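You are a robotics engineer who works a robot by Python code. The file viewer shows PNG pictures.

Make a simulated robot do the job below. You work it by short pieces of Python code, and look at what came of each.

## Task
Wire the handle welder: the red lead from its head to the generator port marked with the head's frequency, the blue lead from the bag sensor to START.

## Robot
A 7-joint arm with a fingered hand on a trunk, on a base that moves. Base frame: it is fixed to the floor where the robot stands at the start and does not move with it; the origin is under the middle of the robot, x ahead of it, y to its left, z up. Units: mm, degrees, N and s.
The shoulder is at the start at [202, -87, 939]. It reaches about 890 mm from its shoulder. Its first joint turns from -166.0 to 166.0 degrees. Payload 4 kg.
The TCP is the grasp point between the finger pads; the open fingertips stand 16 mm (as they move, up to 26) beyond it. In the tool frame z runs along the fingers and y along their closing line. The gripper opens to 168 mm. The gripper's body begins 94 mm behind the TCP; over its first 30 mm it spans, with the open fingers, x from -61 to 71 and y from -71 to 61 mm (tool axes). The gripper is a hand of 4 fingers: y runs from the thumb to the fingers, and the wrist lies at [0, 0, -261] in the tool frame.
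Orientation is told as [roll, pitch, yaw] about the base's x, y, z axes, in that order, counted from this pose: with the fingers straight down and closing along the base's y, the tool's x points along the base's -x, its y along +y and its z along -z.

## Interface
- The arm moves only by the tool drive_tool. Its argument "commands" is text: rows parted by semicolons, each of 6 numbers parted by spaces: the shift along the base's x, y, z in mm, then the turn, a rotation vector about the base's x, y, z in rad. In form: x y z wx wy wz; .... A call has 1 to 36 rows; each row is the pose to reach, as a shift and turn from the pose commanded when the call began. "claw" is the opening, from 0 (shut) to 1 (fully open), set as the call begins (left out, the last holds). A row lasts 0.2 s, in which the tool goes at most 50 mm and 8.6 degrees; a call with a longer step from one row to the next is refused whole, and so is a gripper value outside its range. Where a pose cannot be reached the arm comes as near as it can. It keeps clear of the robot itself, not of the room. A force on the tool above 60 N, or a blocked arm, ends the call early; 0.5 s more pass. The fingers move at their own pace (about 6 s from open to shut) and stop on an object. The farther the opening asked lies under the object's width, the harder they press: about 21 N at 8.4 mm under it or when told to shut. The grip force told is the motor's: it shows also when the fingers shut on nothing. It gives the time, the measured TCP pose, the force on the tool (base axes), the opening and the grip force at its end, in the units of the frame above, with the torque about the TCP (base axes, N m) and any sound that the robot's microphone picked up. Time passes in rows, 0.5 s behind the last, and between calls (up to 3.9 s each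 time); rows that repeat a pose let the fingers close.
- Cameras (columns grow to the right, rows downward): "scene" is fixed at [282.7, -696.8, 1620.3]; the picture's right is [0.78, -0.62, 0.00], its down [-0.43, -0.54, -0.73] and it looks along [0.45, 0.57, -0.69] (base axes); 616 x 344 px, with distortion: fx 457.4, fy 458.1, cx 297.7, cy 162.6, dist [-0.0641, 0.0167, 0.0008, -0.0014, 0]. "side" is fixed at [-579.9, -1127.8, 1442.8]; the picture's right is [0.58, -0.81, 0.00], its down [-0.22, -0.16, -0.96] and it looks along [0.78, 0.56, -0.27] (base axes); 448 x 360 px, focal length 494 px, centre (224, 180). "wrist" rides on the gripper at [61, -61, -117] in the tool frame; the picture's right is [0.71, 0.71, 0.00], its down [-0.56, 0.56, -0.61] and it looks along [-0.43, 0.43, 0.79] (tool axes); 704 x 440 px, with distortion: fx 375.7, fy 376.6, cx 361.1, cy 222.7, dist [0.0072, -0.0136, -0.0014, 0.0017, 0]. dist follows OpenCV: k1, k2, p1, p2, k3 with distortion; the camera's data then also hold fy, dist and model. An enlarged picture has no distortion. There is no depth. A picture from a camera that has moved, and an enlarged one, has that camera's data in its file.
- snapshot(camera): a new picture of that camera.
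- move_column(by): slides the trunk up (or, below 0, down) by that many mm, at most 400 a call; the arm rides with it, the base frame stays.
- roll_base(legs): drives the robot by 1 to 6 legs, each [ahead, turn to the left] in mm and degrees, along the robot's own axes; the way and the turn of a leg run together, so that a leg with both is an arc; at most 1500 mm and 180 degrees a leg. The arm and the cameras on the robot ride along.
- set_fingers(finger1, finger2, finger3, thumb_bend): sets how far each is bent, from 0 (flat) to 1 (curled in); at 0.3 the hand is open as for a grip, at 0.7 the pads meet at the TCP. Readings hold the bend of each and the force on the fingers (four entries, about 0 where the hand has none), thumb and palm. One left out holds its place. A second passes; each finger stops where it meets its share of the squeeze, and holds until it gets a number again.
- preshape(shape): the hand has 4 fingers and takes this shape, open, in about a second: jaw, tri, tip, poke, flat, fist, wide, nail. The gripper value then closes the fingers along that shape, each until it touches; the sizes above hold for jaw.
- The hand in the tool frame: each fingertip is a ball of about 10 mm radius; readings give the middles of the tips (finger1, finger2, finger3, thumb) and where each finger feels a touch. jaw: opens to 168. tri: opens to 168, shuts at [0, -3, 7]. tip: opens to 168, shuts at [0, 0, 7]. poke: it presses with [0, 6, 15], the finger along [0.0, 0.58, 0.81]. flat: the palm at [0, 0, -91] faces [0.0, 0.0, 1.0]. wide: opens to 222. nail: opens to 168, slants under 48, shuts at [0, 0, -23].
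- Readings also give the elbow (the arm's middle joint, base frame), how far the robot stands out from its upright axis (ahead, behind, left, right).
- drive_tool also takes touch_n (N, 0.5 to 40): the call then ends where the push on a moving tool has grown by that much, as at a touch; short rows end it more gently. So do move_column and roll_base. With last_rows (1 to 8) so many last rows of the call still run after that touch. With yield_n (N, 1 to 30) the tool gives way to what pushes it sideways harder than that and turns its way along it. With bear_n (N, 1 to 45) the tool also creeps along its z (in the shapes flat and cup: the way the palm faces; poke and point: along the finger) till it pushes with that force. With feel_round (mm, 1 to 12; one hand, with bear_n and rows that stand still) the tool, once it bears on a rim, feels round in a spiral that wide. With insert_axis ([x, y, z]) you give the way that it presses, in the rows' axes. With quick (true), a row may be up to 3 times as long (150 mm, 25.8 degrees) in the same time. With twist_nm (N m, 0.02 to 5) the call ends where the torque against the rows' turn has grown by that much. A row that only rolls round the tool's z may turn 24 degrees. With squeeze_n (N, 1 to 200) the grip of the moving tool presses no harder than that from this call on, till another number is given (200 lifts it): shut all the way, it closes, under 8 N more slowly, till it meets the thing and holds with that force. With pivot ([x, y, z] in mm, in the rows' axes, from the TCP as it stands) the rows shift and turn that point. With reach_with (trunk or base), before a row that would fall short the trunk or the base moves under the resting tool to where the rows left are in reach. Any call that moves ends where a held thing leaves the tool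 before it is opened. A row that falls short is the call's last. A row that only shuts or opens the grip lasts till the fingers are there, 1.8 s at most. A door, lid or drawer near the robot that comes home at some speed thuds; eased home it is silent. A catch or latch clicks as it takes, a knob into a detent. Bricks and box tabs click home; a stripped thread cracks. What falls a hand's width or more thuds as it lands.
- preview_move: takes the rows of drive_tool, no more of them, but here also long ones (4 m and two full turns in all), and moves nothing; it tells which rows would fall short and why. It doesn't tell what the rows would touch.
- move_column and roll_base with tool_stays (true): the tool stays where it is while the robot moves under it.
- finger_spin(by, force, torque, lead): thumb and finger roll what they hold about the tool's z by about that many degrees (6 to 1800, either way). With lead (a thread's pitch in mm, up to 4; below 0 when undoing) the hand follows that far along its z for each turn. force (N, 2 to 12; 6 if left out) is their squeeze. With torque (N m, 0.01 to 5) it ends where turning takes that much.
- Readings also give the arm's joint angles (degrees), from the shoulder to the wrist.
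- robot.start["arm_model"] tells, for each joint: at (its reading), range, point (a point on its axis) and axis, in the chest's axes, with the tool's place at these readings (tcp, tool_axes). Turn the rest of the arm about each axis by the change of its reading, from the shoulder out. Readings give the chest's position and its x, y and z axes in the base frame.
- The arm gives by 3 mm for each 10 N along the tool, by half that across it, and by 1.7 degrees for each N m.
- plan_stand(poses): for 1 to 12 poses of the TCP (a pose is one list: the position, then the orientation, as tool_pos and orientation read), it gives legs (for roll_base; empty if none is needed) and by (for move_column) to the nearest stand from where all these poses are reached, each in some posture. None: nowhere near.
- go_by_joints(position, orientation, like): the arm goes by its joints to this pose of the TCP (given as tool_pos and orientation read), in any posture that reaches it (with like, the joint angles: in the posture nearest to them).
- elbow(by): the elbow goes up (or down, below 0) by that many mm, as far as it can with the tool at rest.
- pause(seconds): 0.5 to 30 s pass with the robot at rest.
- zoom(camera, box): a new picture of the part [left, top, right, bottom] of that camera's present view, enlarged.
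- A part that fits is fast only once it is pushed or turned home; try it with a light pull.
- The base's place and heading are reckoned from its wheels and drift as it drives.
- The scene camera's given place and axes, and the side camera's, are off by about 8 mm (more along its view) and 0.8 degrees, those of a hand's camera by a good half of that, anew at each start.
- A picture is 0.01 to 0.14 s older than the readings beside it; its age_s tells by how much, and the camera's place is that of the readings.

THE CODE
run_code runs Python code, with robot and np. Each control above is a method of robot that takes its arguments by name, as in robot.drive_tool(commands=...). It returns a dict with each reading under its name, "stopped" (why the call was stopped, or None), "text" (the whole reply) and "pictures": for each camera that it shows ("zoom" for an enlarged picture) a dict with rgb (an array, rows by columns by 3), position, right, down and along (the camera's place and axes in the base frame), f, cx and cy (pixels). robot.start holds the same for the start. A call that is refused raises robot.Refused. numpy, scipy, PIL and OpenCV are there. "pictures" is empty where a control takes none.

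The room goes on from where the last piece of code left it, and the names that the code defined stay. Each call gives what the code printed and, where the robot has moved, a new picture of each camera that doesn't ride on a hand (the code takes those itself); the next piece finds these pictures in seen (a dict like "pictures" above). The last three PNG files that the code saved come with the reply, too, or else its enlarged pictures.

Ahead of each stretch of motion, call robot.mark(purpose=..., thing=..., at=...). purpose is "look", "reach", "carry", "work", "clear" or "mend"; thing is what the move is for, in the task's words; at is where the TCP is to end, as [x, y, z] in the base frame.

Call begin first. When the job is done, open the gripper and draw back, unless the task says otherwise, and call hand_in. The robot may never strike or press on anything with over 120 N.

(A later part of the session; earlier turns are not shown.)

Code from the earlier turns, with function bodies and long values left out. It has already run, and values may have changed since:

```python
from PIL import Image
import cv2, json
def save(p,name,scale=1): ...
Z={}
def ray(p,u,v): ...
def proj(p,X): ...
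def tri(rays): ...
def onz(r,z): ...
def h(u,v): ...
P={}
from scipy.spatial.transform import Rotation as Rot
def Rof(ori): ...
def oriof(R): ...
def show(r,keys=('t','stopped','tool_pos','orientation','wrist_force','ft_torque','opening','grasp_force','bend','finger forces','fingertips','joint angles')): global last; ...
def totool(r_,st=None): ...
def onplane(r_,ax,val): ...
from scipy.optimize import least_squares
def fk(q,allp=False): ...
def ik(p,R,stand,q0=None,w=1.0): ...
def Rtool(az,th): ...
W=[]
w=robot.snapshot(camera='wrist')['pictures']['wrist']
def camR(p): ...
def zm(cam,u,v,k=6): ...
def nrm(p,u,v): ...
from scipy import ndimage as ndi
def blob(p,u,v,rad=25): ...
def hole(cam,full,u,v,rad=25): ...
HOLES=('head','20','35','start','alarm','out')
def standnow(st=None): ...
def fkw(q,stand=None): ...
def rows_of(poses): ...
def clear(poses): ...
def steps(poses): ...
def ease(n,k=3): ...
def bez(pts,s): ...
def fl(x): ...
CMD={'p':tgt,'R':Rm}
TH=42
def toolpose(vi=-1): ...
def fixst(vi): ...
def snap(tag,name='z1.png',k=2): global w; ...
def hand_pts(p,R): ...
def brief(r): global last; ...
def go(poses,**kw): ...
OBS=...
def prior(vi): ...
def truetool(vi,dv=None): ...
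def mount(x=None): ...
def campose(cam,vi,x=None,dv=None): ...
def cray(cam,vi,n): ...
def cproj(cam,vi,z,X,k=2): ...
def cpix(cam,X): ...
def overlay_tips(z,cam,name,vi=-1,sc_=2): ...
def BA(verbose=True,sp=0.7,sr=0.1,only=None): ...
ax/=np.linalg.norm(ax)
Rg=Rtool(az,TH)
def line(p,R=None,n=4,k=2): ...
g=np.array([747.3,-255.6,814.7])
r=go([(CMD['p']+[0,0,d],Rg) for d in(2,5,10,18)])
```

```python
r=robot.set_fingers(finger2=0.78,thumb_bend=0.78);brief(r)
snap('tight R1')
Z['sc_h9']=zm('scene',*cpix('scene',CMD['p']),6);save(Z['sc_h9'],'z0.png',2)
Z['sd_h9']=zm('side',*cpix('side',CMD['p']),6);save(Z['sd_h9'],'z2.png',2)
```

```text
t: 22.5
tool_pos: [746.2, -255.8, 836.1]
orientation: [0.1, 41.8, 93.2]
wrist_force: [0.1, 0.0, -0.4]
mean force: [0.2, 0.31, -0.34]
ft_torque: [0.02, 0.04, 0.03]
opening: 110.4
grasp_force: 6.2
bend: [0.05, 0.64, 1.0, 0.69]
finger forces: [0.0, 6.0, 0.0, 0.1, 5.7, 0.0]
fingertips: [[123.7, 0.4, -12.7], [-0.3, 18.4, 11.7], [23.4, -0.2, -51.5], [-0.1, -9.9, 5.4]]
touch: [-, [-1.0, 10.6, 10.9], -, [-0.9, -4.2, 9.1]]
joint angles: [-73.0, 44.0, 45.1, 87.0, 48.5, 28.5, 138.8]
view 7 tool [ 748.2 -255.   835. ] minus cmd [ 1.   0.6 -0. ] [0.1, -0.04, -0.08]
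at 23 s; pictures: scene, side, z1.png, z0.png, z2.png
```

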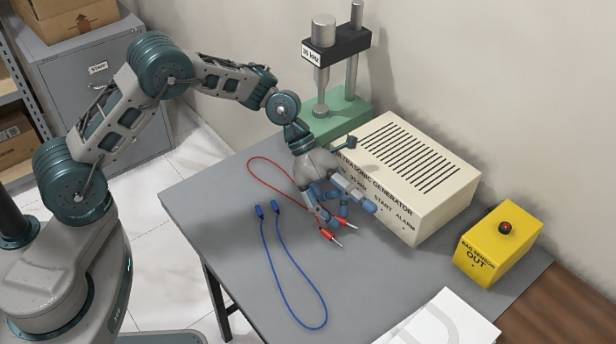

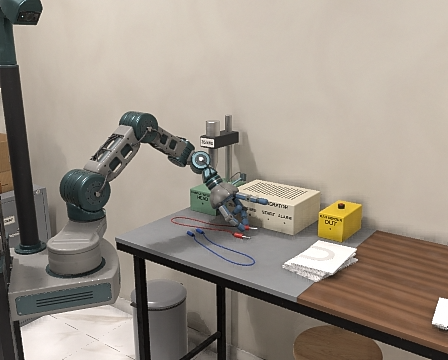

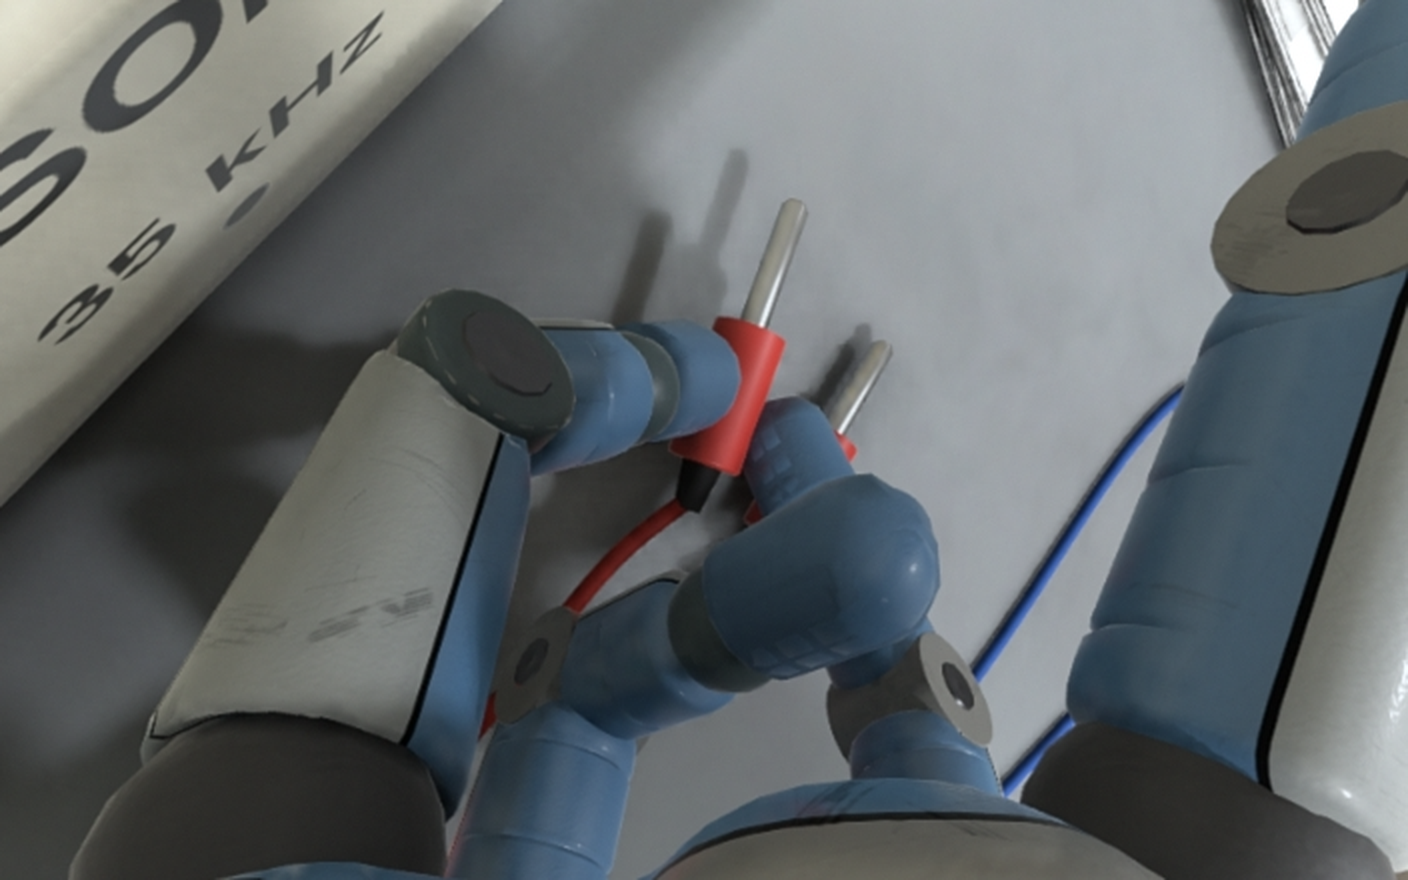

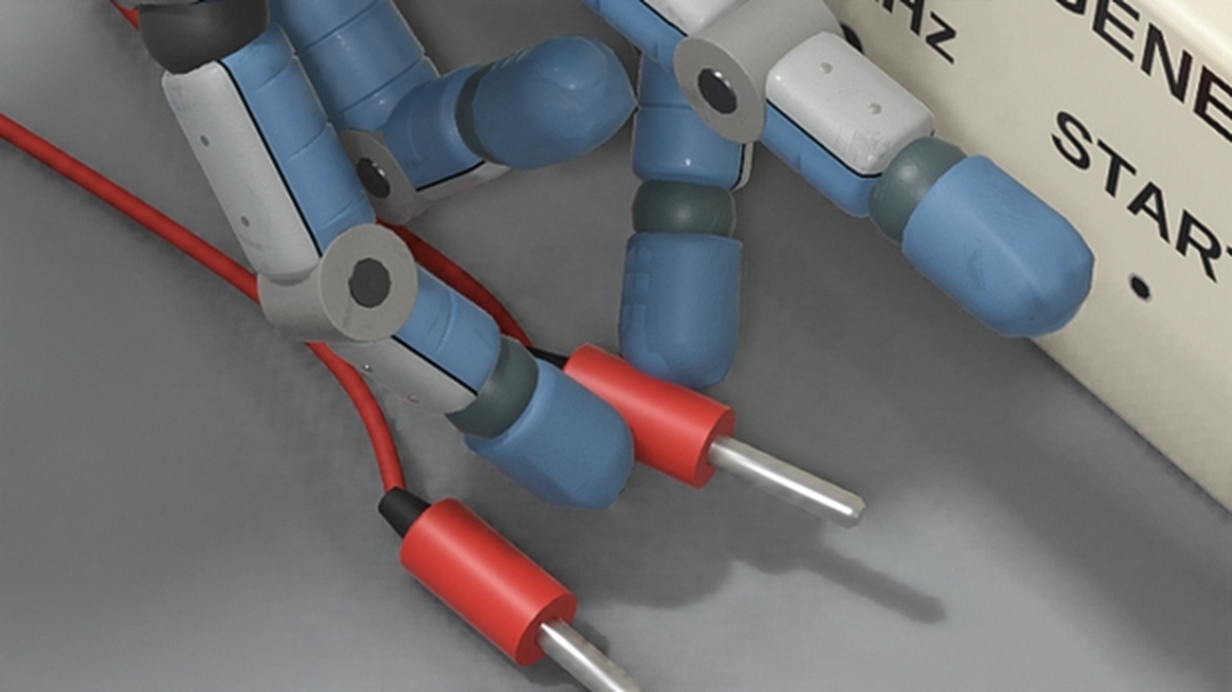

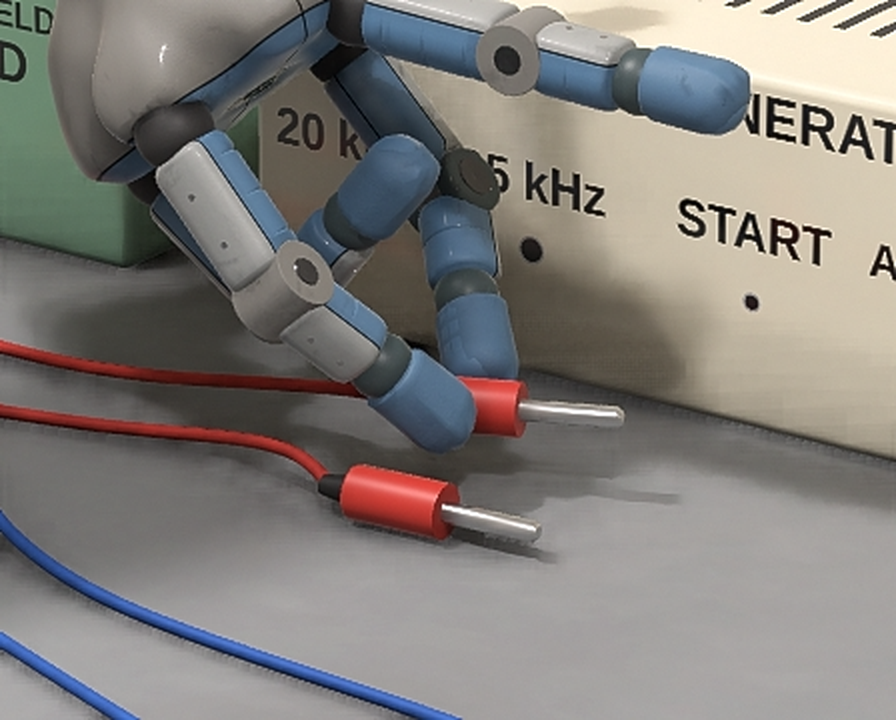

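```python
DIM={'r':dict(Lp=30.,rp=3.15,Lb=30.,rb=8.,ch=2.0),'b':dict(Lp=14.,rp=1.75,Lb=30.,rb=6.5,ch=1.5)}
def dirv(az,el):
    az,el=np.radians([az,el]);return np.array([np.cos(az)*np.cos(el),np.sin(az)*np.cos(el),np.sin(el)])
def model_edges(F,a,D,o):
    # F: centre of body's front face. returns points, inward 3D offsets, kind
    v=o-F;vp=v-(v@a)*a;d=np.linalg.norm(vp);e1=vp/d;e2=np.cross(a,e1);P_,T_,K_,N_=[],[],[],[]
    for kind,r,ss in(('body',D['rb'],np.linspace(-D['Lb']+1.5,-1,20)),('pin',D['rp'],np.linspace(4.5 if v@a<0 else 1,D['Lp']-D['ch']-.5,20))):
        c=r/d;s_=np.sqrt(1-c*c)
        for sg in(1,-1):
            n=c*e1+sg*s_*e2
            for s in ss: P_.append(F+a*s+r*n);T_.append(a);K_.append(kind);N_.append(n)
    for s,out in((0,1),(-D['Lb'],-1)):
        facing=((o-(F+a*s))@a)*out>0
        for ph in np.radians(np.r_[np.linspace(-80,-42,6),np.linspace(42,80,6)] if (facing or out<0) else np.r_[np.linspace(-80,-5,6),np.linspace(5,80,6)]):
            n=np.cos(ph)*e1*(-1 if facing else 1)+np.sin(ph)*e2
            P_.append(F+a*s+(D['rb']-(.5 if out<0 else 0))*n);T_.append(np.cross(a,n));K_.append('body');N_.append(a*out)
    return np.array(P_),np.array(T_),K_,np.array(N_)
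def pj(z,o,R,X):
    q=(np.atleast_2d(X)-o)@R;return np.array([z['cx'],z['cy']])+z['f']*q[:,:2]/q[:,2:]
def chroma(z,col):
    f=z['rgb'].astype(float);s=f.sum(2)+20
    return (f[...,0]-f[...,1])/s if col=='r' else (f[...,2]-f[...,1])/s
def fitplug(views,F,a,col,free=(),name='z0.png',rng=(2.5,1.5,0.8,0.5,0.4),shift=True,prior_w=1e-3,pin=True):
    # views: list of (zoom picture, o, R); the first is the reference, the others get a free image shift (prior 0.7 mm)
    D=dict(DIM[col]);x=np.r_[F,np.degrees(np.arctan2(a[1],a[0])),np.degrees(np.arcsin(a[2])),np.zeros(2*len(views)),[D[k] for k in free]];x00=x.copy();nv=len(views)
    ims=[(ndi.gaussian_filter(chroma(z,col),0.8),ndi.gaussian_filter(z['rgb'].astype(float),(0.8,0.8,0))) for z,_,_ in views]
    def un(x):
        d=dict(D);d.update(zip(free,x[5+2*nv:]));return x[:3],dirv(*x[3:5]),d
    def vw(x,i):
        z,o,R=views[i];return z,o+R[:,:2]@x[5+2*i:7+2*i],R
    cth=0.2 if col=='r' else 0.17
    for rg in rng:
        M=[]
        for i in range(nv):
            z,o,R=vw(x,i);Pn,T,K,N=model_edges(*un(x),o);uv=pj(z,o,R,Pn);t=pj(z,o,R,Pn+.1*T)-uv;t/=np.linalg.norm(t,axis=1)[:,None];n=np.c_[-t[:,1],t[:,0]]
            n*=np.sign(((pj(z,o,R,Pn+.1*N)-uv)*n).sum(1))[:,None]
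            ppm=z['f']/((x[:3]-o)@R[:,2]);L=max(rg*ppm,2.5);ts=np.arange(-L,L+.01,.25);m=[]
            for j in range(len(uv)):
                xy=uv[j]+ts[:,None]*n[j]
                if xy.min()<1 or xy[:,0].max()>z['rgb'].shape[1]-2 or xy[:,1].max()>z['rgb'].shape[0]-2: continue
                if K[j]=='body':
                    g=ndi.map_coordinates(ims[i][0],[xy[:,1],xy[:,0]],order=3,prefilter=False);dg=-np.gradient(g);k=dg.argmax()
                    q=xy[k]-2*n[j]
                    if dg[k]<0.006 or ndi.map_coordinates(ims[i][0],[[q[1]],[q[0]]],order=1)[0]<cth: continue
                else:
                    if rg>0.9 or not pin: continue
                    g=np.array([ndi.map_coordinates(ims[i][1][...,c],[xy[:,1],xy[:,0]],order=3,prefilter=False) for c in range(3)]);dg=np.linalg.norm(np.gradient(g,axis=1),axis=0);k=dg.argmax()
                    if dg[k]<2.0: continue
                if k in(0,len(ts)-1): continue
                m.append((j,xy[k],n[j],1. if K[j]=='body' or i==0 else .3))
            M.append((np.array([q[0] for q in m],int),np.array([q[1] for q in m]).reshape(-1,2),np.array([q[2] for q in m]).reshape(-1,2),np.array([q[3] for q in m])))
        def f(x):
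            r=[]
            for i in range(nv):
                z,o,R=vw(x,i);Pn=model_edges(*un(x),o)[0];j,xy,n,wt=M[i]
                if len(j): r.append(((pj(z,o,R,Pn[j])-xy)*n).sum(1)*wt)
                r.append(x[5+2*i:7+2*i]*(100 if i==0 or not shift else 3))
            r.append((x-x00)*prior_w);return np.concatenate(r)
        s=least_squares(f,x,loss='soft_l1',f_scale=0.7,max_nfev=15);x=s.x
    F,a,d=un(x);tiles=[]
    for i in range(nv):
        z,o,R=vw(x,i);c=pj(z,o,R,F+a*(d['Lp']-d['Lb'])/2)[0];ppm=z['f']/((F-o)@R[:,2]);k=7.5/ppm*(1.25 if col=='b' else 1)
        A=np.array([[k,0,260-k*c[0]],[0,k,260-k*c[1]]]);im=cv2.warpAffine(z['rgb'],A,(520,520),flags=cv2.INTER_CUBIC)
        for q in pj(z,o,R,np.vstack([model_edges(F,a,d,o)[0],F+a*d['Lp']])): cv2.circle(im,tuple(np.round((A@np.r_[q,1])*16).astype(int)),14,(0,255,0),-1,cv2.LINE_AA,4)
        tiles.append(im)
    if name: Image.fromarray(np.hstack(tiles)).save(name)
    with np.printoptions(precision=2): print('F',F,'az,el',x[3:5],'shifts',x[7:5+2*nv],{k:round(d[k],2) for k in free},'n',[len(m[0]) for m in M],'cost',round(s.cost,1))
    return F,a
def V(cam,vi,z): return (z,)+campose(cam,vi)
F0=P['r1tip']-ax*30
fitplug([V('wrist',2,Z['w2_red']),V('wrist',4,Z['w4']),V('scene',0,Z['sc_h5'])],F0,ax,'r',free=('rb','Lb','rp'),name='z0.png')
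Z['w7']=zm('wrist',375,175,2.6)
p,R=truetool(-1)
tipg=tri([cray('wrist',-1,nrm(w,*h(795,202))),cray('scene',0,nrm(Z['sc_h9'],*h(858,513))),cray('side',0,nrm(Z['sd_h9'],*h(622,417)))]);print(tipg)
Fg=tri([cray('wrist',-1,nrm(w,*h(750,330))),cray('scene',0,nrm(Z['sc_h9'],*h(716,449))),cray('side',0,nrm(Z['sd_h9'],*h(521,409)))]);print(Fg)
a=tipg[0]-Fg[0];a/=np.linalg.norm(a)
F,a=fitplug([V('wrist',-1,Z['w7']),V('scene',0,Z['sc_h9']),V('side',0,Z['sd_h9'])],Fg[0],a,'r',name='z1.png')
print(R.T@(F-p),np.round(R.T@a,4).tolist())
```

```text
F [ 746.52 -277.34  808.79] az,el [-86.79  -0.66] shifts [ 0.11 -1.2   0.09 -0.34] {'rb': np.float64(7.84), 'Lb': np.float64(29.7), 'rp': np.float64(3.08)} n [79, 92, 80] cost 19.2
(array([ 759.4, -305. ,  825.4]), [0.0, 0.2, 0.2])
(array([ 750.1, -277.6,  824.6]), [0.1, 0.3, 0.2])
F [ 749.   -278.1   822.78] az,el [-71.63   2.14] shifts [-0.34  1.79  0.15  2.57] {} n [86, 74, 62] cost 33.2
[ 8.5 -0.5 24.5] [0.7423, -0.2613, 0.617]
at 23 s; pictures: z0.png, z1.png
```

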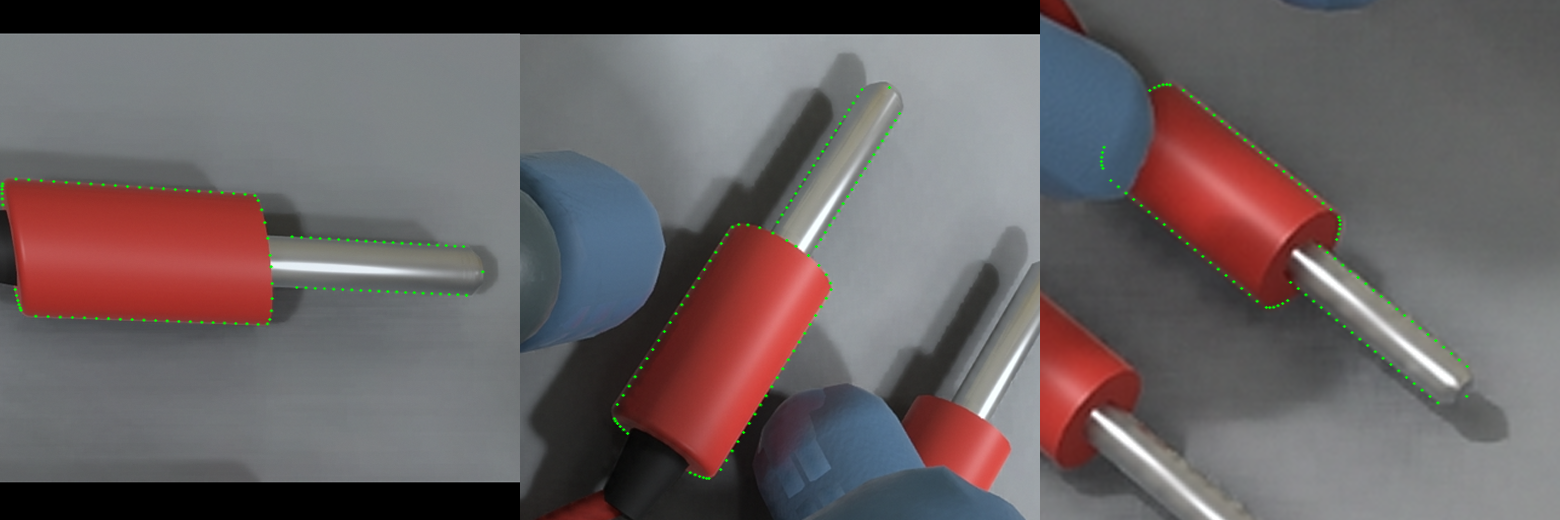

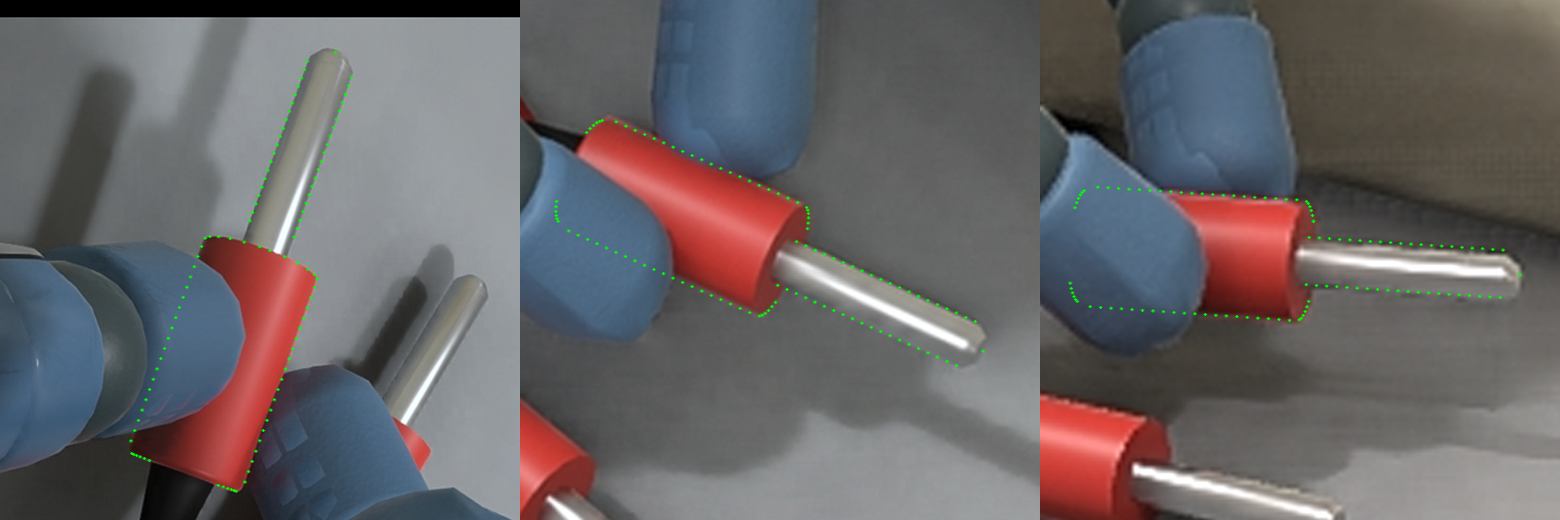

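```python
DIM['r'].update(rb=7.85,rp=3.08,Lb=29.8)
F,a=fitplug([V('wrist',-1,Z['w7']),V('scene',0,Z['sc_h9']),V('side',0,Z['sd_h9'])],Fg[0],a,'r',free=('rb','Lb','rp'),name=None)
p,R=truetool(-1);HF=R.T@(F-p);HA=R.T@a;print(HF,HA.round(3).tolist())
NAZ=np.degrees(np.arctan2(-(P['20']-P['alarm'])[0],(P['20']-P['alarm'])[1]));NRM=dirv(NAZ,0);print(NAZ)
def Rins(roll):
    R=Rtool(0,TH);a=R@HA;el=np.arcsin(a[2]);az=np.arctan2(a[1],a[0])
    R=Rot.from_euler('z',-az).as_matrix()@R;R=Rot.from_euler('y',el).as_matrix()@R
    return Rot.from_euler('xz',[roll,NAZ],degrees=True).as_matrix()@R
def pins(hole_,R,gap,col): return P[hole_]-NRM*(gap+DIM[col]['Lp'])-R@HF
Ri=Rins(12);print((Ri@HA).round(3).tolist())
pe=pins('head',Ri,-30,'r');pp=pins('head',Ri,10,'r');print(pe,pp,clear([(pe,Ri)]),pe+Ri@[124,0,-13])
def curve(ctrl,R1,n,k=3,ra=0.,rb=1.):
    rv=Rot.from_matrix(R1@CMD['R'].T).as_rotvec()
    return [(bez([CMD['p']]+list(ctrl),s),Rot.from_rotvec(rv*np.clip((s-ra)/(rb-ra),0,1)).as_matrix()@CMD['R']) for s in ease(n,k)]
path=curve([[735,-235,900],[715,-40,890],pp],Ri,18)
print(steps(path),clear(path),max((p+R@(HF+30*HA))[0] for p,R in path[:-3]))
pv=robot.preview_move(commands=rows_of(path+[(pe,Ri)]))['text'];print(pv)
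if pv.startswith('every'):
    robot.mark(purpose='carry',thing='red lead plug to the head',at=fl(pp))
    go(path);snap('pre head')
    Z['sc_10']=zm('scene',*cpix('scene',P['head']-NRM*25),6);save(Z['sc_10'],'z0.png',2)
    Z['sd_10']=zm('side',*cpix('side',P['head']-NRM*25),6);save(Z['sd_10'],'z2.png',2)
```

```text
F [ 749.75 -277.31  824.73] az,el [-71.69   1.76] shifts [-0.25 -0.14 -0.17  0.28] {'rb': np.float64(7.76), 'Lb': np.float64(29.54), 'rp': np.float64(3.08)} n [86, 77, 63] cost 17.3
[ 9.2 -1.3 22.6] [0.738, -0.26, 0.622]
-1.4087054493999174
[1.0, -0.025, 0.0]
[811.5 -12.  852.2] [771.5 -11.  852.2] {'gen': (68, 0), 'headbase': (-5, 5), 'block': (54, 3), 'horn': (5, 14), 'sens': (411, 6), 'btn': (441, 0), 'paper': (419, 6), 'table': (32, 4)} [894.  -54.  935.8]
(np.float64(20.581389335569), np.float64(4.458515583525358)) {'gen': (12, 7), 'headbase': (32, 0), 'block': (69, 13), 'horn': (18, 0), 'sens': (168, 0), 'btn': (223, 0), 'paper': (175, 0), 'table': (23, 4)} 803.6072088002272
every row is in reach
fingertips at the last pose, as now bent (base frame): [[895.0, -54.0, 935.0], [814.0, -29.0, 839.0], [797.0, -19.0, 907.0], [818.0, -3.0, 850.0]]
t: 26.6
tool_pos: [773.1, -11.1, 853.0]
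orientation: [-13.9, 36.3, 154.8]
wrist_force: [0.1, 0.3, 0.0]
ft_torque: [0.0, 0.03, 0.01]
opening: 110.4
grasp_force: 5.6
bend: [0.05, 0.64, 1.0, 0.69]
finger forces: [0.0, 6.0, 0.0, 0.0, 5.7, 0.0]
fingertips: [[123.7, 0.4, -12.7], [-0.3, 18.4, 11.7], [23.4, -0.2, -51.5], [-0.1, -9.9, 5.4]]
touch: [-, [-2.1, 11.0, 11.2], -, [-0.7, -3.9, 8.8]]
joint angles: [-81.0, 54.5, 16.1, 126.1, -4.0, -0.6, 103.0]
joints allow a turn about the tool's z of: [70.0, -290.0]
view 8 tool [773.3 -10.4 853.2] minus cmd [1.7 0.6 1. ] [0.12, 0.06, -0.18]
at 27 s; pictures: scene, side, z1.png, z0.png, z2.png
```

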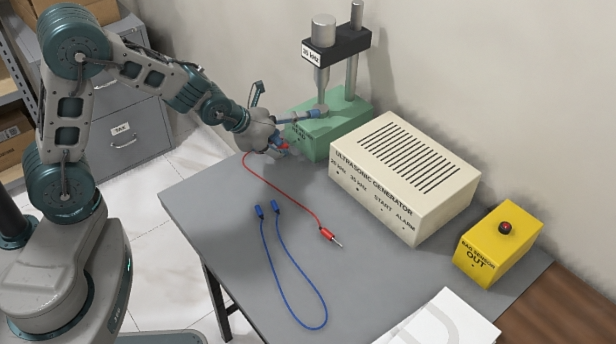

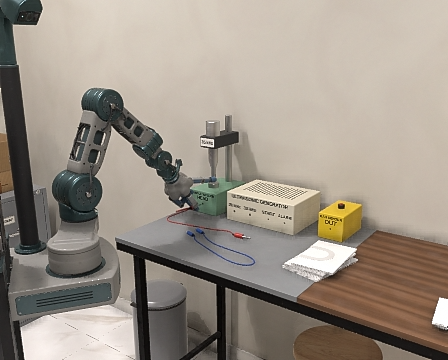

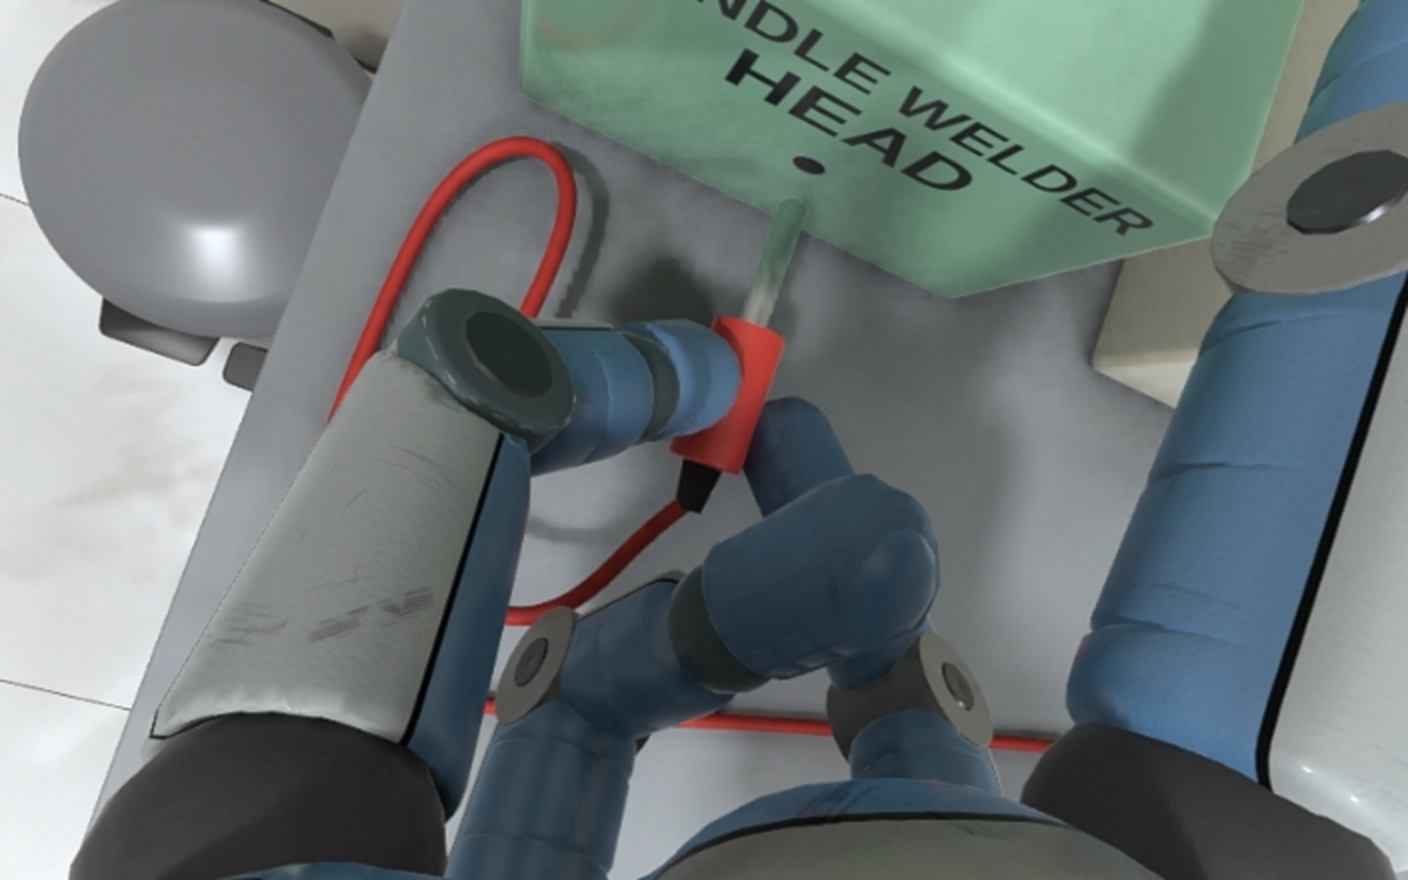

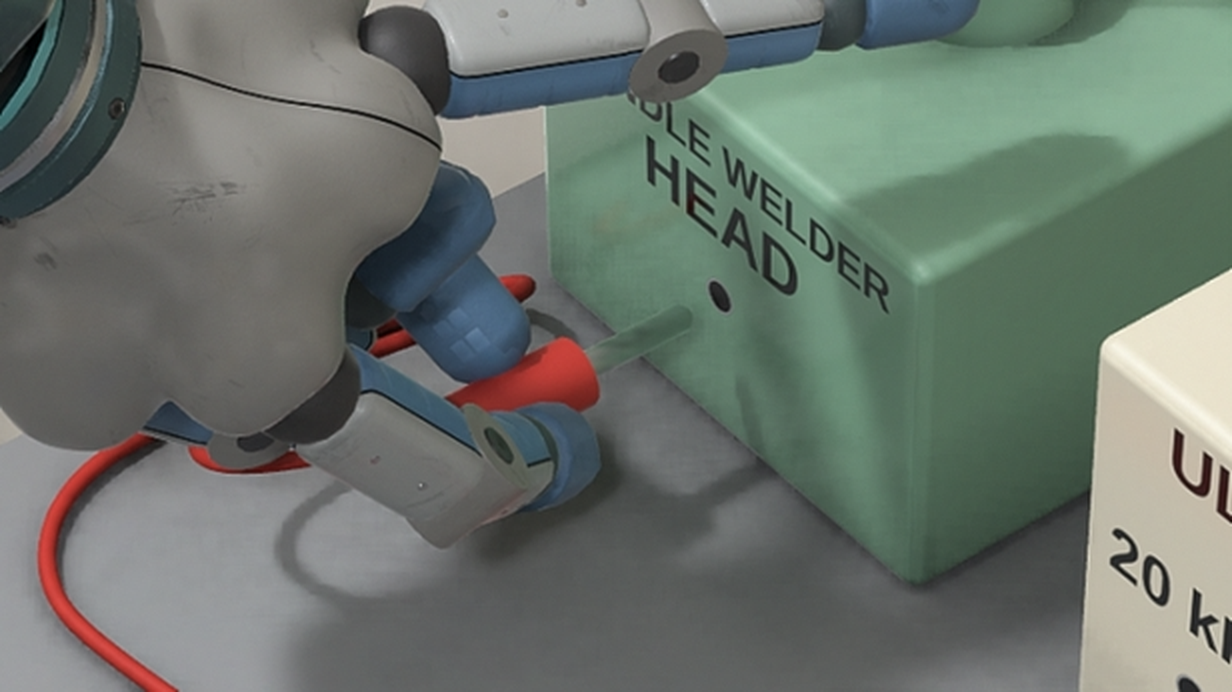

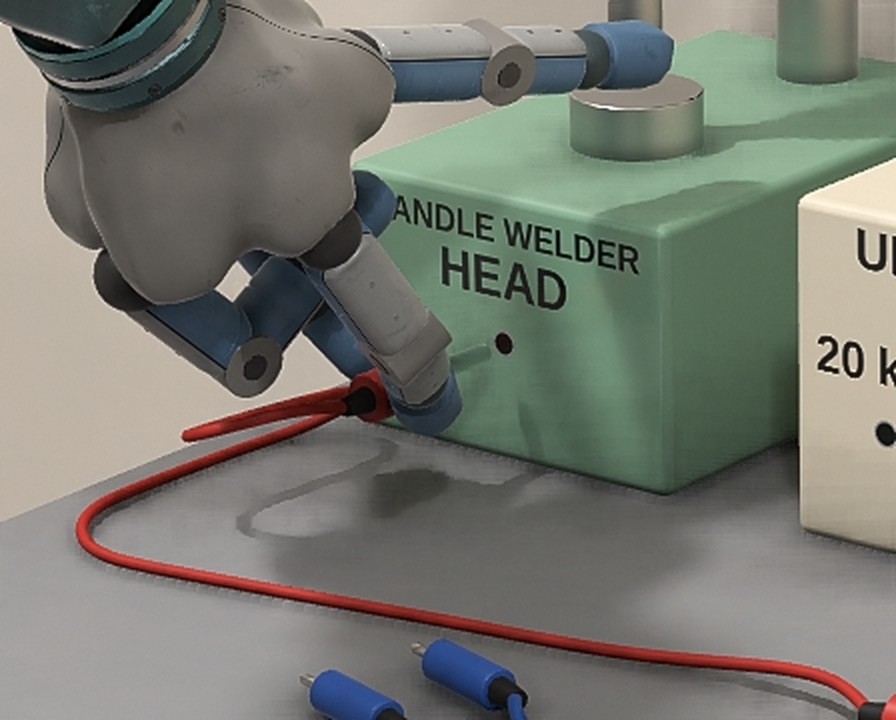

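```python
DIM['r'].update(rb=7.78,rp=3.08,Lb=29.6)
LAT=np.cross([0,0,1],NRM)
HOBS={(o[0],o[2]):o[3] for o in OBS if o[0]!='wrist' and o[2] in HOLES}
def anchored(cam,z,hn,n):
    o,R=campose(cam,-1);q=R.T@(P[hn]-o);e=q[:2]-n*q[2];print(cam,'hole resid',e.round(2).tolist());return z,o+R[:,:2]@e,R
def align(hn,col,cams=('scene','side'),pin=True,hw=None):
    global HF,HA
    p,R=truetool(-1);Fp=p+R@HF;ap=R@HA
    zw=zm('wrist',*cpix('wrist',Fp+ap*(5 if col=='r' else -3)),2.4 if col=='r' else 3)
    if hw is None:
        n,ar,im=hole('wrist',w,*cpix('wrist',P[hn]),20);print('hole area',ar)
    else: n=hw
    vs=[anchored('wrist',zw,hn,n)]
    for c in cams: vs.append(anchored(c,zm(c,*cpix(c,Fp),6),hn,HOBS[c,hn]))
    F,a=fitplug(vs,Fp,ap,col,shift=False,name='z0.png',pin=pin)
    tip=F+a*DIM[col]['Lp'];d=tip-P[hn]
    print('tip rel hole: along %.2f left %.2f up %.2f'%(d@NRM,d@LAT,d[2]),' yaw err %.2f pitch %.2f'%(np.degrees(np.arcsin(a@LAT)),np.degrees(np.arcsin(a[2]))))
    Fw=F-(vs[0][1]-campose('wrist',-1)[0]);print('in hand',R.T@(Fw-p),(R.T@a).round(3).tolist(),'was',HF,HA.round(3).tolist())
    zz=zm('wrist',*cpix('wrist',P[hn]-NRM*5),6);im=zz['rgb'].copy();cv2.drawMarker(im,(int(round(zz['cx']+zz['f']*n[0])),int(round(zz['cy']+zz['f']*n[1]))),(255,0,255),cv2.MARKER_CROSS,12,1)
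    for q in pj(zz,vs[0][1],vs[0][2],model_edges(F,a,DIM[col],vs[0][1])[0]): cv2.circle(im,tuple(np.round(q).astype(int)),1,(255,255,0),-1)
    Image.fromarray(im).save('z1.png')
    return F,a,n
F,a,n=align('head','r')
F,a,n=align('head','r',cams=('scene',))
```

```text
hole area 3487
wrist hole resid [0.53, -0.81]
scene hole resid [0.01, 0.0]
side hole resid [-0.01, -0.0]
F [794.82 -13.59 840.25] az,el [-1.27 -0.62] shifts [-0. -0.  0.  0.] {} n [80, 62, 53] cost 16.1
tip rel hole: along -7.86 left 0.09 up -0.30  yaw err 0.14 pitch -0.62
in hand [ 8.9 -1.2 23.2] [0.731, -0.262, 0.63] was [ 9.2 -1.3 22.6] [0.738, -0.26, 0.622]
hole area 3484
wrist hole resid [0.53, -0.81]
scene hole resid [0.01, 0.0]
F [794.83 -13.61 840.21] az,el [-1.19 -0.35] shifts [0. 0.] {} n [80, 61] cost 13.8
tip rel hole: along -7.84 left 0.12 up -0.19  yaw err 0.22 pitch -0.35
in hand [ 8.9 -1.2 23.2] [0.733, -0.264, 0.627] was [ 9.2 -1.3 22.6] [0.738, -0.26, 0.622]
at 27 s; pictures: z0.png, z1.png
```

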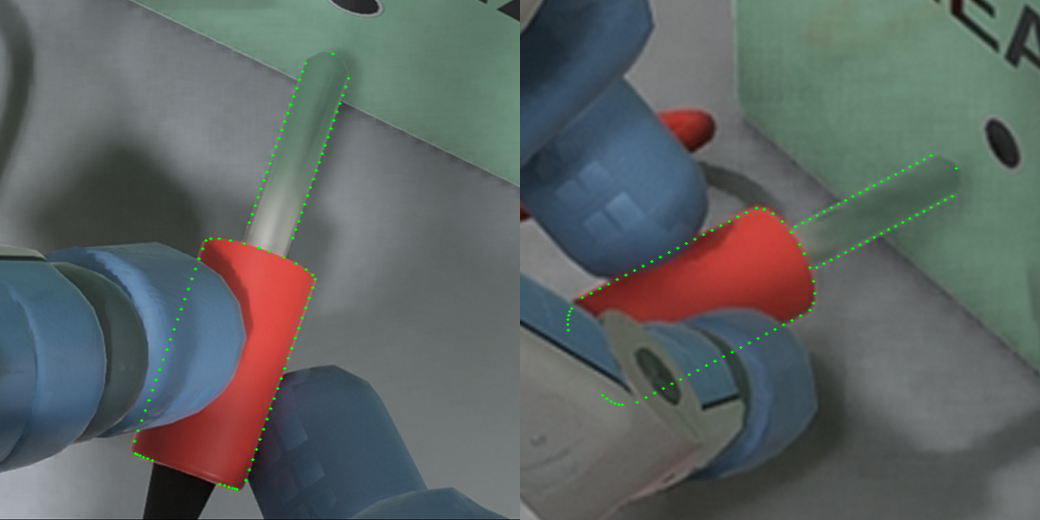

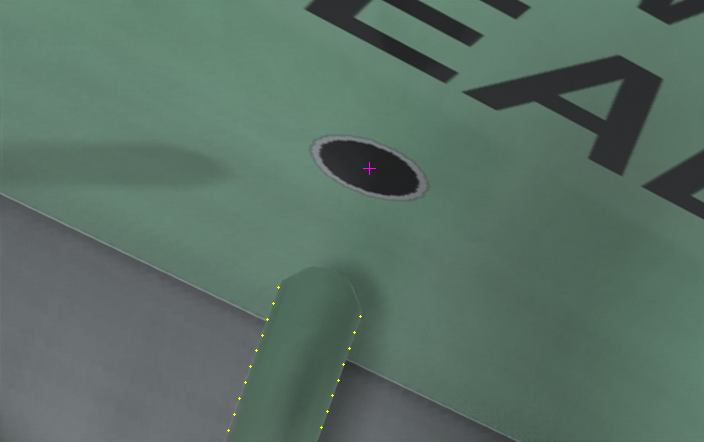

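```python
OBS.append(('wrist',len(W)-1,'head',n))
p0=CMD['p']+LAT*-0.1+[0,0,0.25];GAP=7.85
robot.mark(purpose='work',thing='red lead plug into the head',at=fl(p0+NRM*(GAP+30)))
def push(ds,**kw):
    R=CMD['R'];r=go([(p0+NRM*d,R) for d in ds],**kw)
    if r['stopped']:
        CMD['R']=R;CMD['p']=p0+NRM*((np.array(r['tool_pos'])-OFF-p0)@NRM)
    print('depth by reading',(np.array(r['tool_pos'])-OFF-p0)@NRM-GAP);return r
def looks(hn,tag):
    snap(tag);W[-1]['contact']=True
    Z['sc']=zm('scene',*cpix('scene',P[hn]-NRM*20),6);save(Z['sc'],'z0.png',2)
    Z['sd']=zm('side',*cpix('side',P[hn]-NRM*20),6);save(Z['sd'],'z2.png',2)
OFF=np.array(last['tool_pos'])-CMD['p']
r=push([3,6,8,10,12,15,19,23,27,31,34,36,38],touch_n=4)
looks('head','in head')
```

```text
t: 29.1
tool_pos: [795.0, -11.2, 852.2]
orientation: [-13.9, 36.3, 154.6]
wrist_force: [3.3, 0.3, 0.0]
ft_torque: [0.02, -0.07, 0.0]
opening: 110.2
grasp_force: 5.9
bend: [0.05, 0.64, 1.0, 0.69]
finger forces: [0.0, 5.9, 0.0, 0.0, 6.0, 0.0]
fingertips: [[123.7, 0.4, -12.7], [-0.3, 18.4, 11.7], [23.4, -0.2, -51.5], [-0.1, -9.9, 5.4]]
touch: [-, [-1.4, 10.7, 12.3], -, [-0.7, -3.8, 9.3]]
joint angles: [-79.6, 52.1, 19.2, 121.6, -3.4, 0.8, 103.8]
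joints allow a turn about the tool's z of: [70.0, -290.0]
stopped in row 10: the force on the tool changed by as much as was asked; the commanded pose now lies on the row's line, as far along as the tool got
STOPPED stopped in row 10: the force on the tool changed by as much as was asked; the commanded pose now lies on the row's line, as far along as the tool got
depth by reading 14.045839483561087
view 9 tool [795.  -11.  851.8] minus cmd [ 1.6  0.7 -0.7] [0.08, -0.11, -0.23]
at 29 s; pictures: scene, side, z1.png, z0.png, z2.png
```

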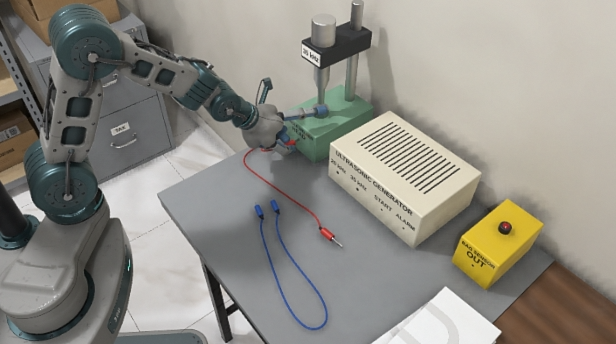

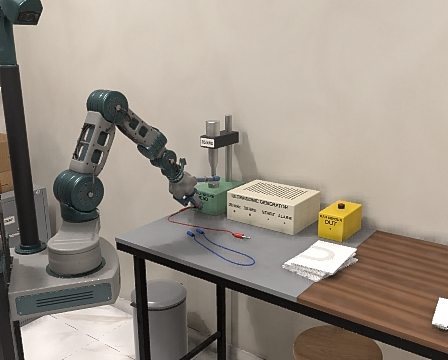

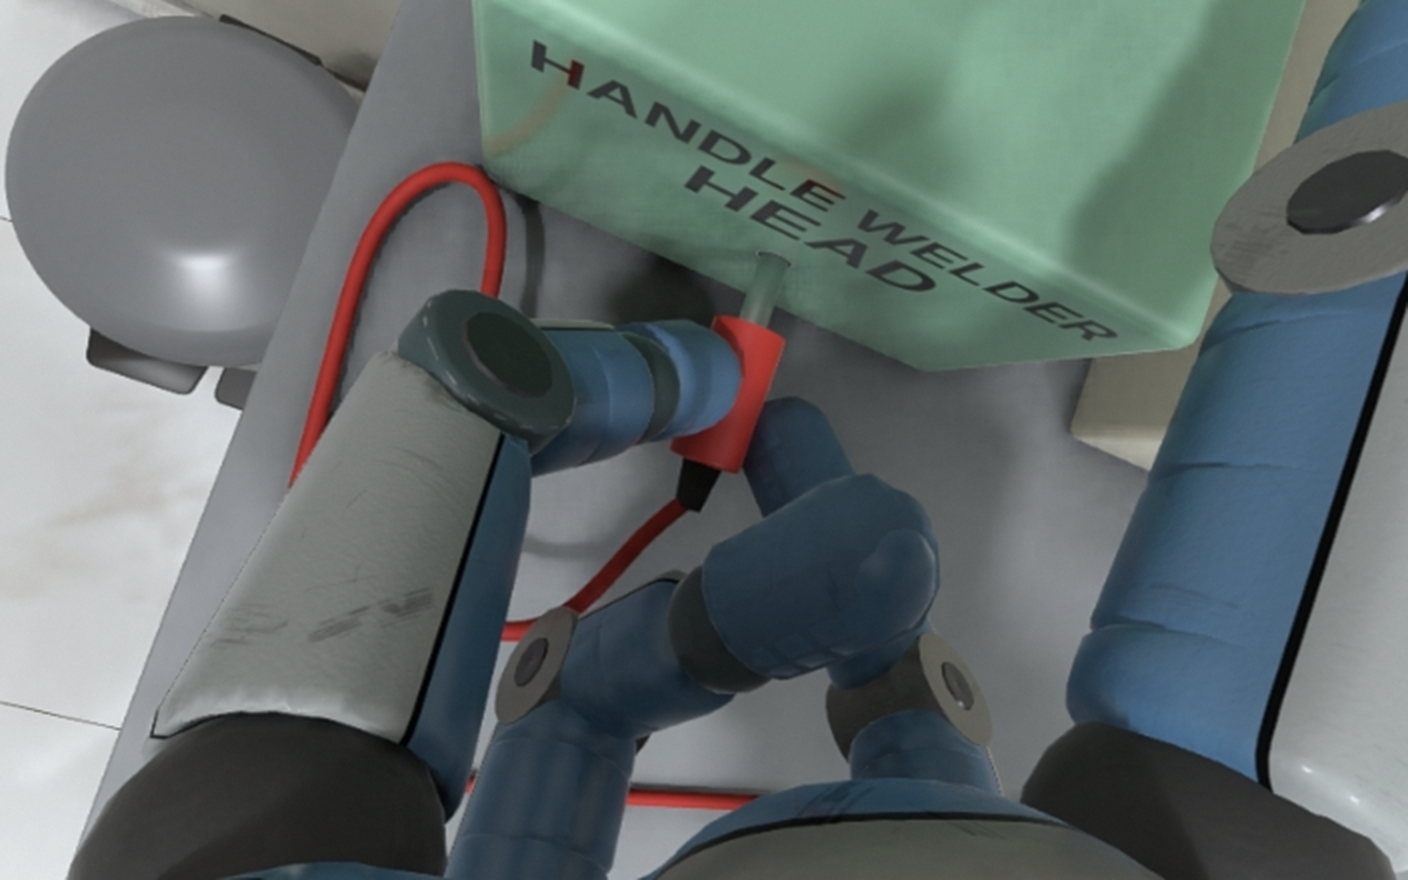

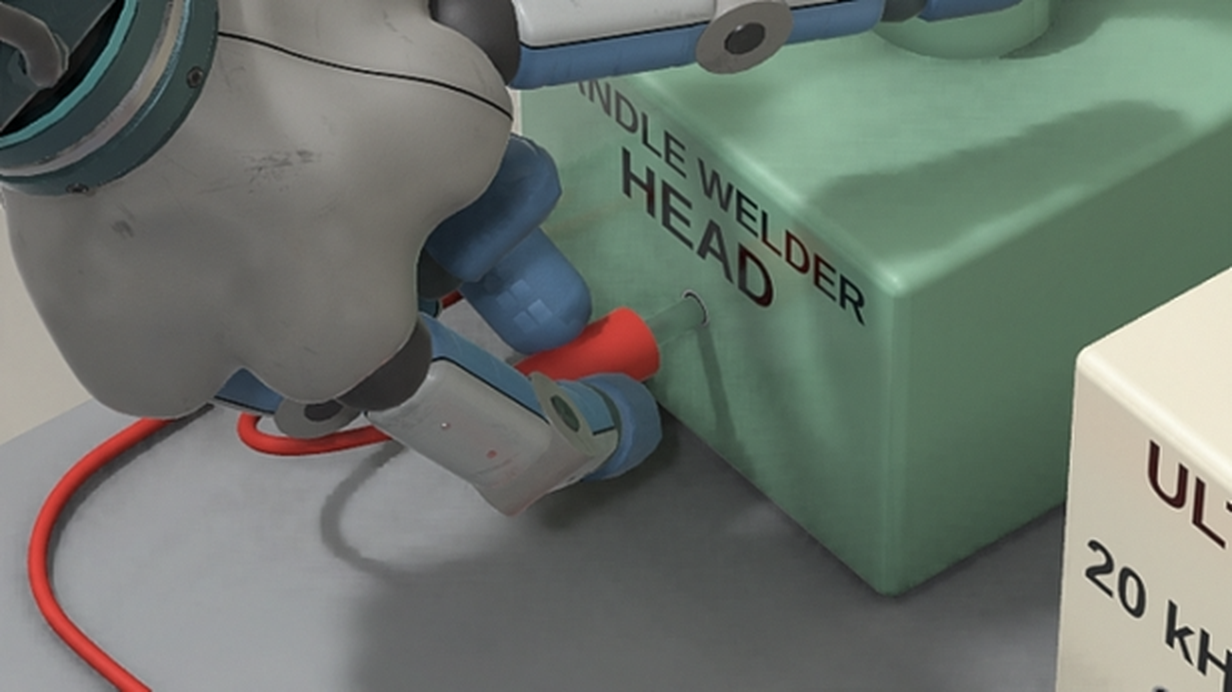

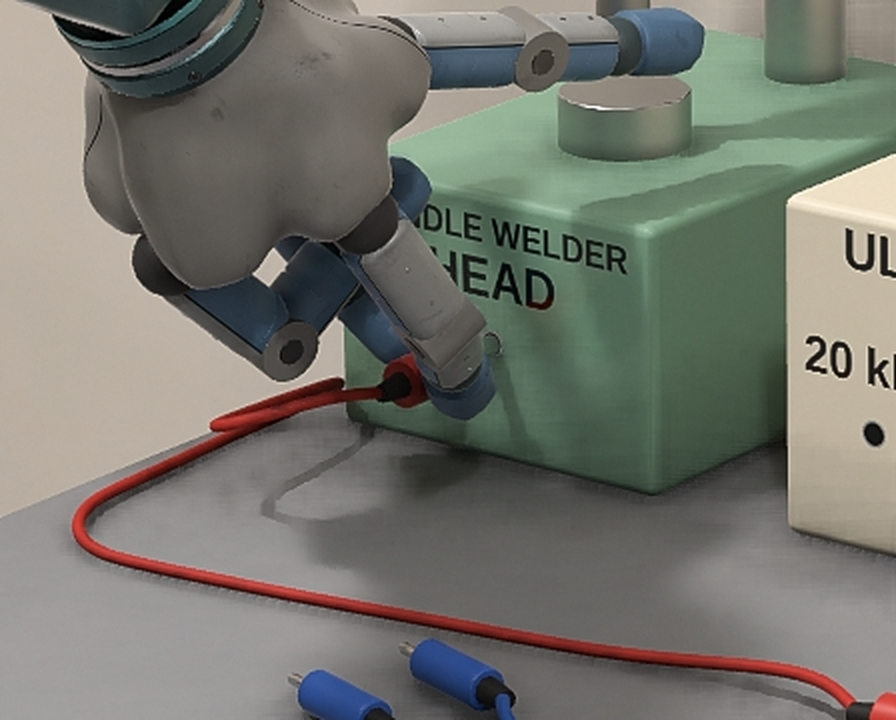

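```python
CMD['p']=CMD['p']-NRM*0.7
r=push([24,27,30,33,35,37,38.5,40],touch_n=15)
looks('head','in head2')
```

```text
t: 31.1
tool_pos: [809.9, -12.5, 854.3]
orientation: [-13.7, 36.0, 154.7]
wrist_force: [-8.3, 0.4, 5.9]
ft_torque: [0.02, 0.06, 0.01]
opening: 110.2
grasp_force: 7.4
bend: [0.05, 0.65, 1.0, 0.77]
finger forces: [0.0, 6.3, 0.1, 0.0, 8.6, 0.0]
fingertips: [[123.7, 0.4, -12.7], [-0.2, 16.5, 11.0], [23.4, -0.2, -51.5], [-0.1, -6.1, 4.3]]
touch: [-, [-3.0, 9.8, 11.9], -, [-2.3, -3.9, 11.9]]
joint angles: [-78.5, 50.3, 21.2, 117.8, -2.9, 2.9, 104.6]
joints allow a turn about the tool's z of: [70.0, -290.0]
depth by reading 28.973295490315266
view 10 tool [809.4 -11.5 854.4] minus cmd [-2.1  0.7  1.9] [0.0, 0.16, -0.15]
at 31 s; pictures: scene, side, z1.png, z0.png, z2.png
```

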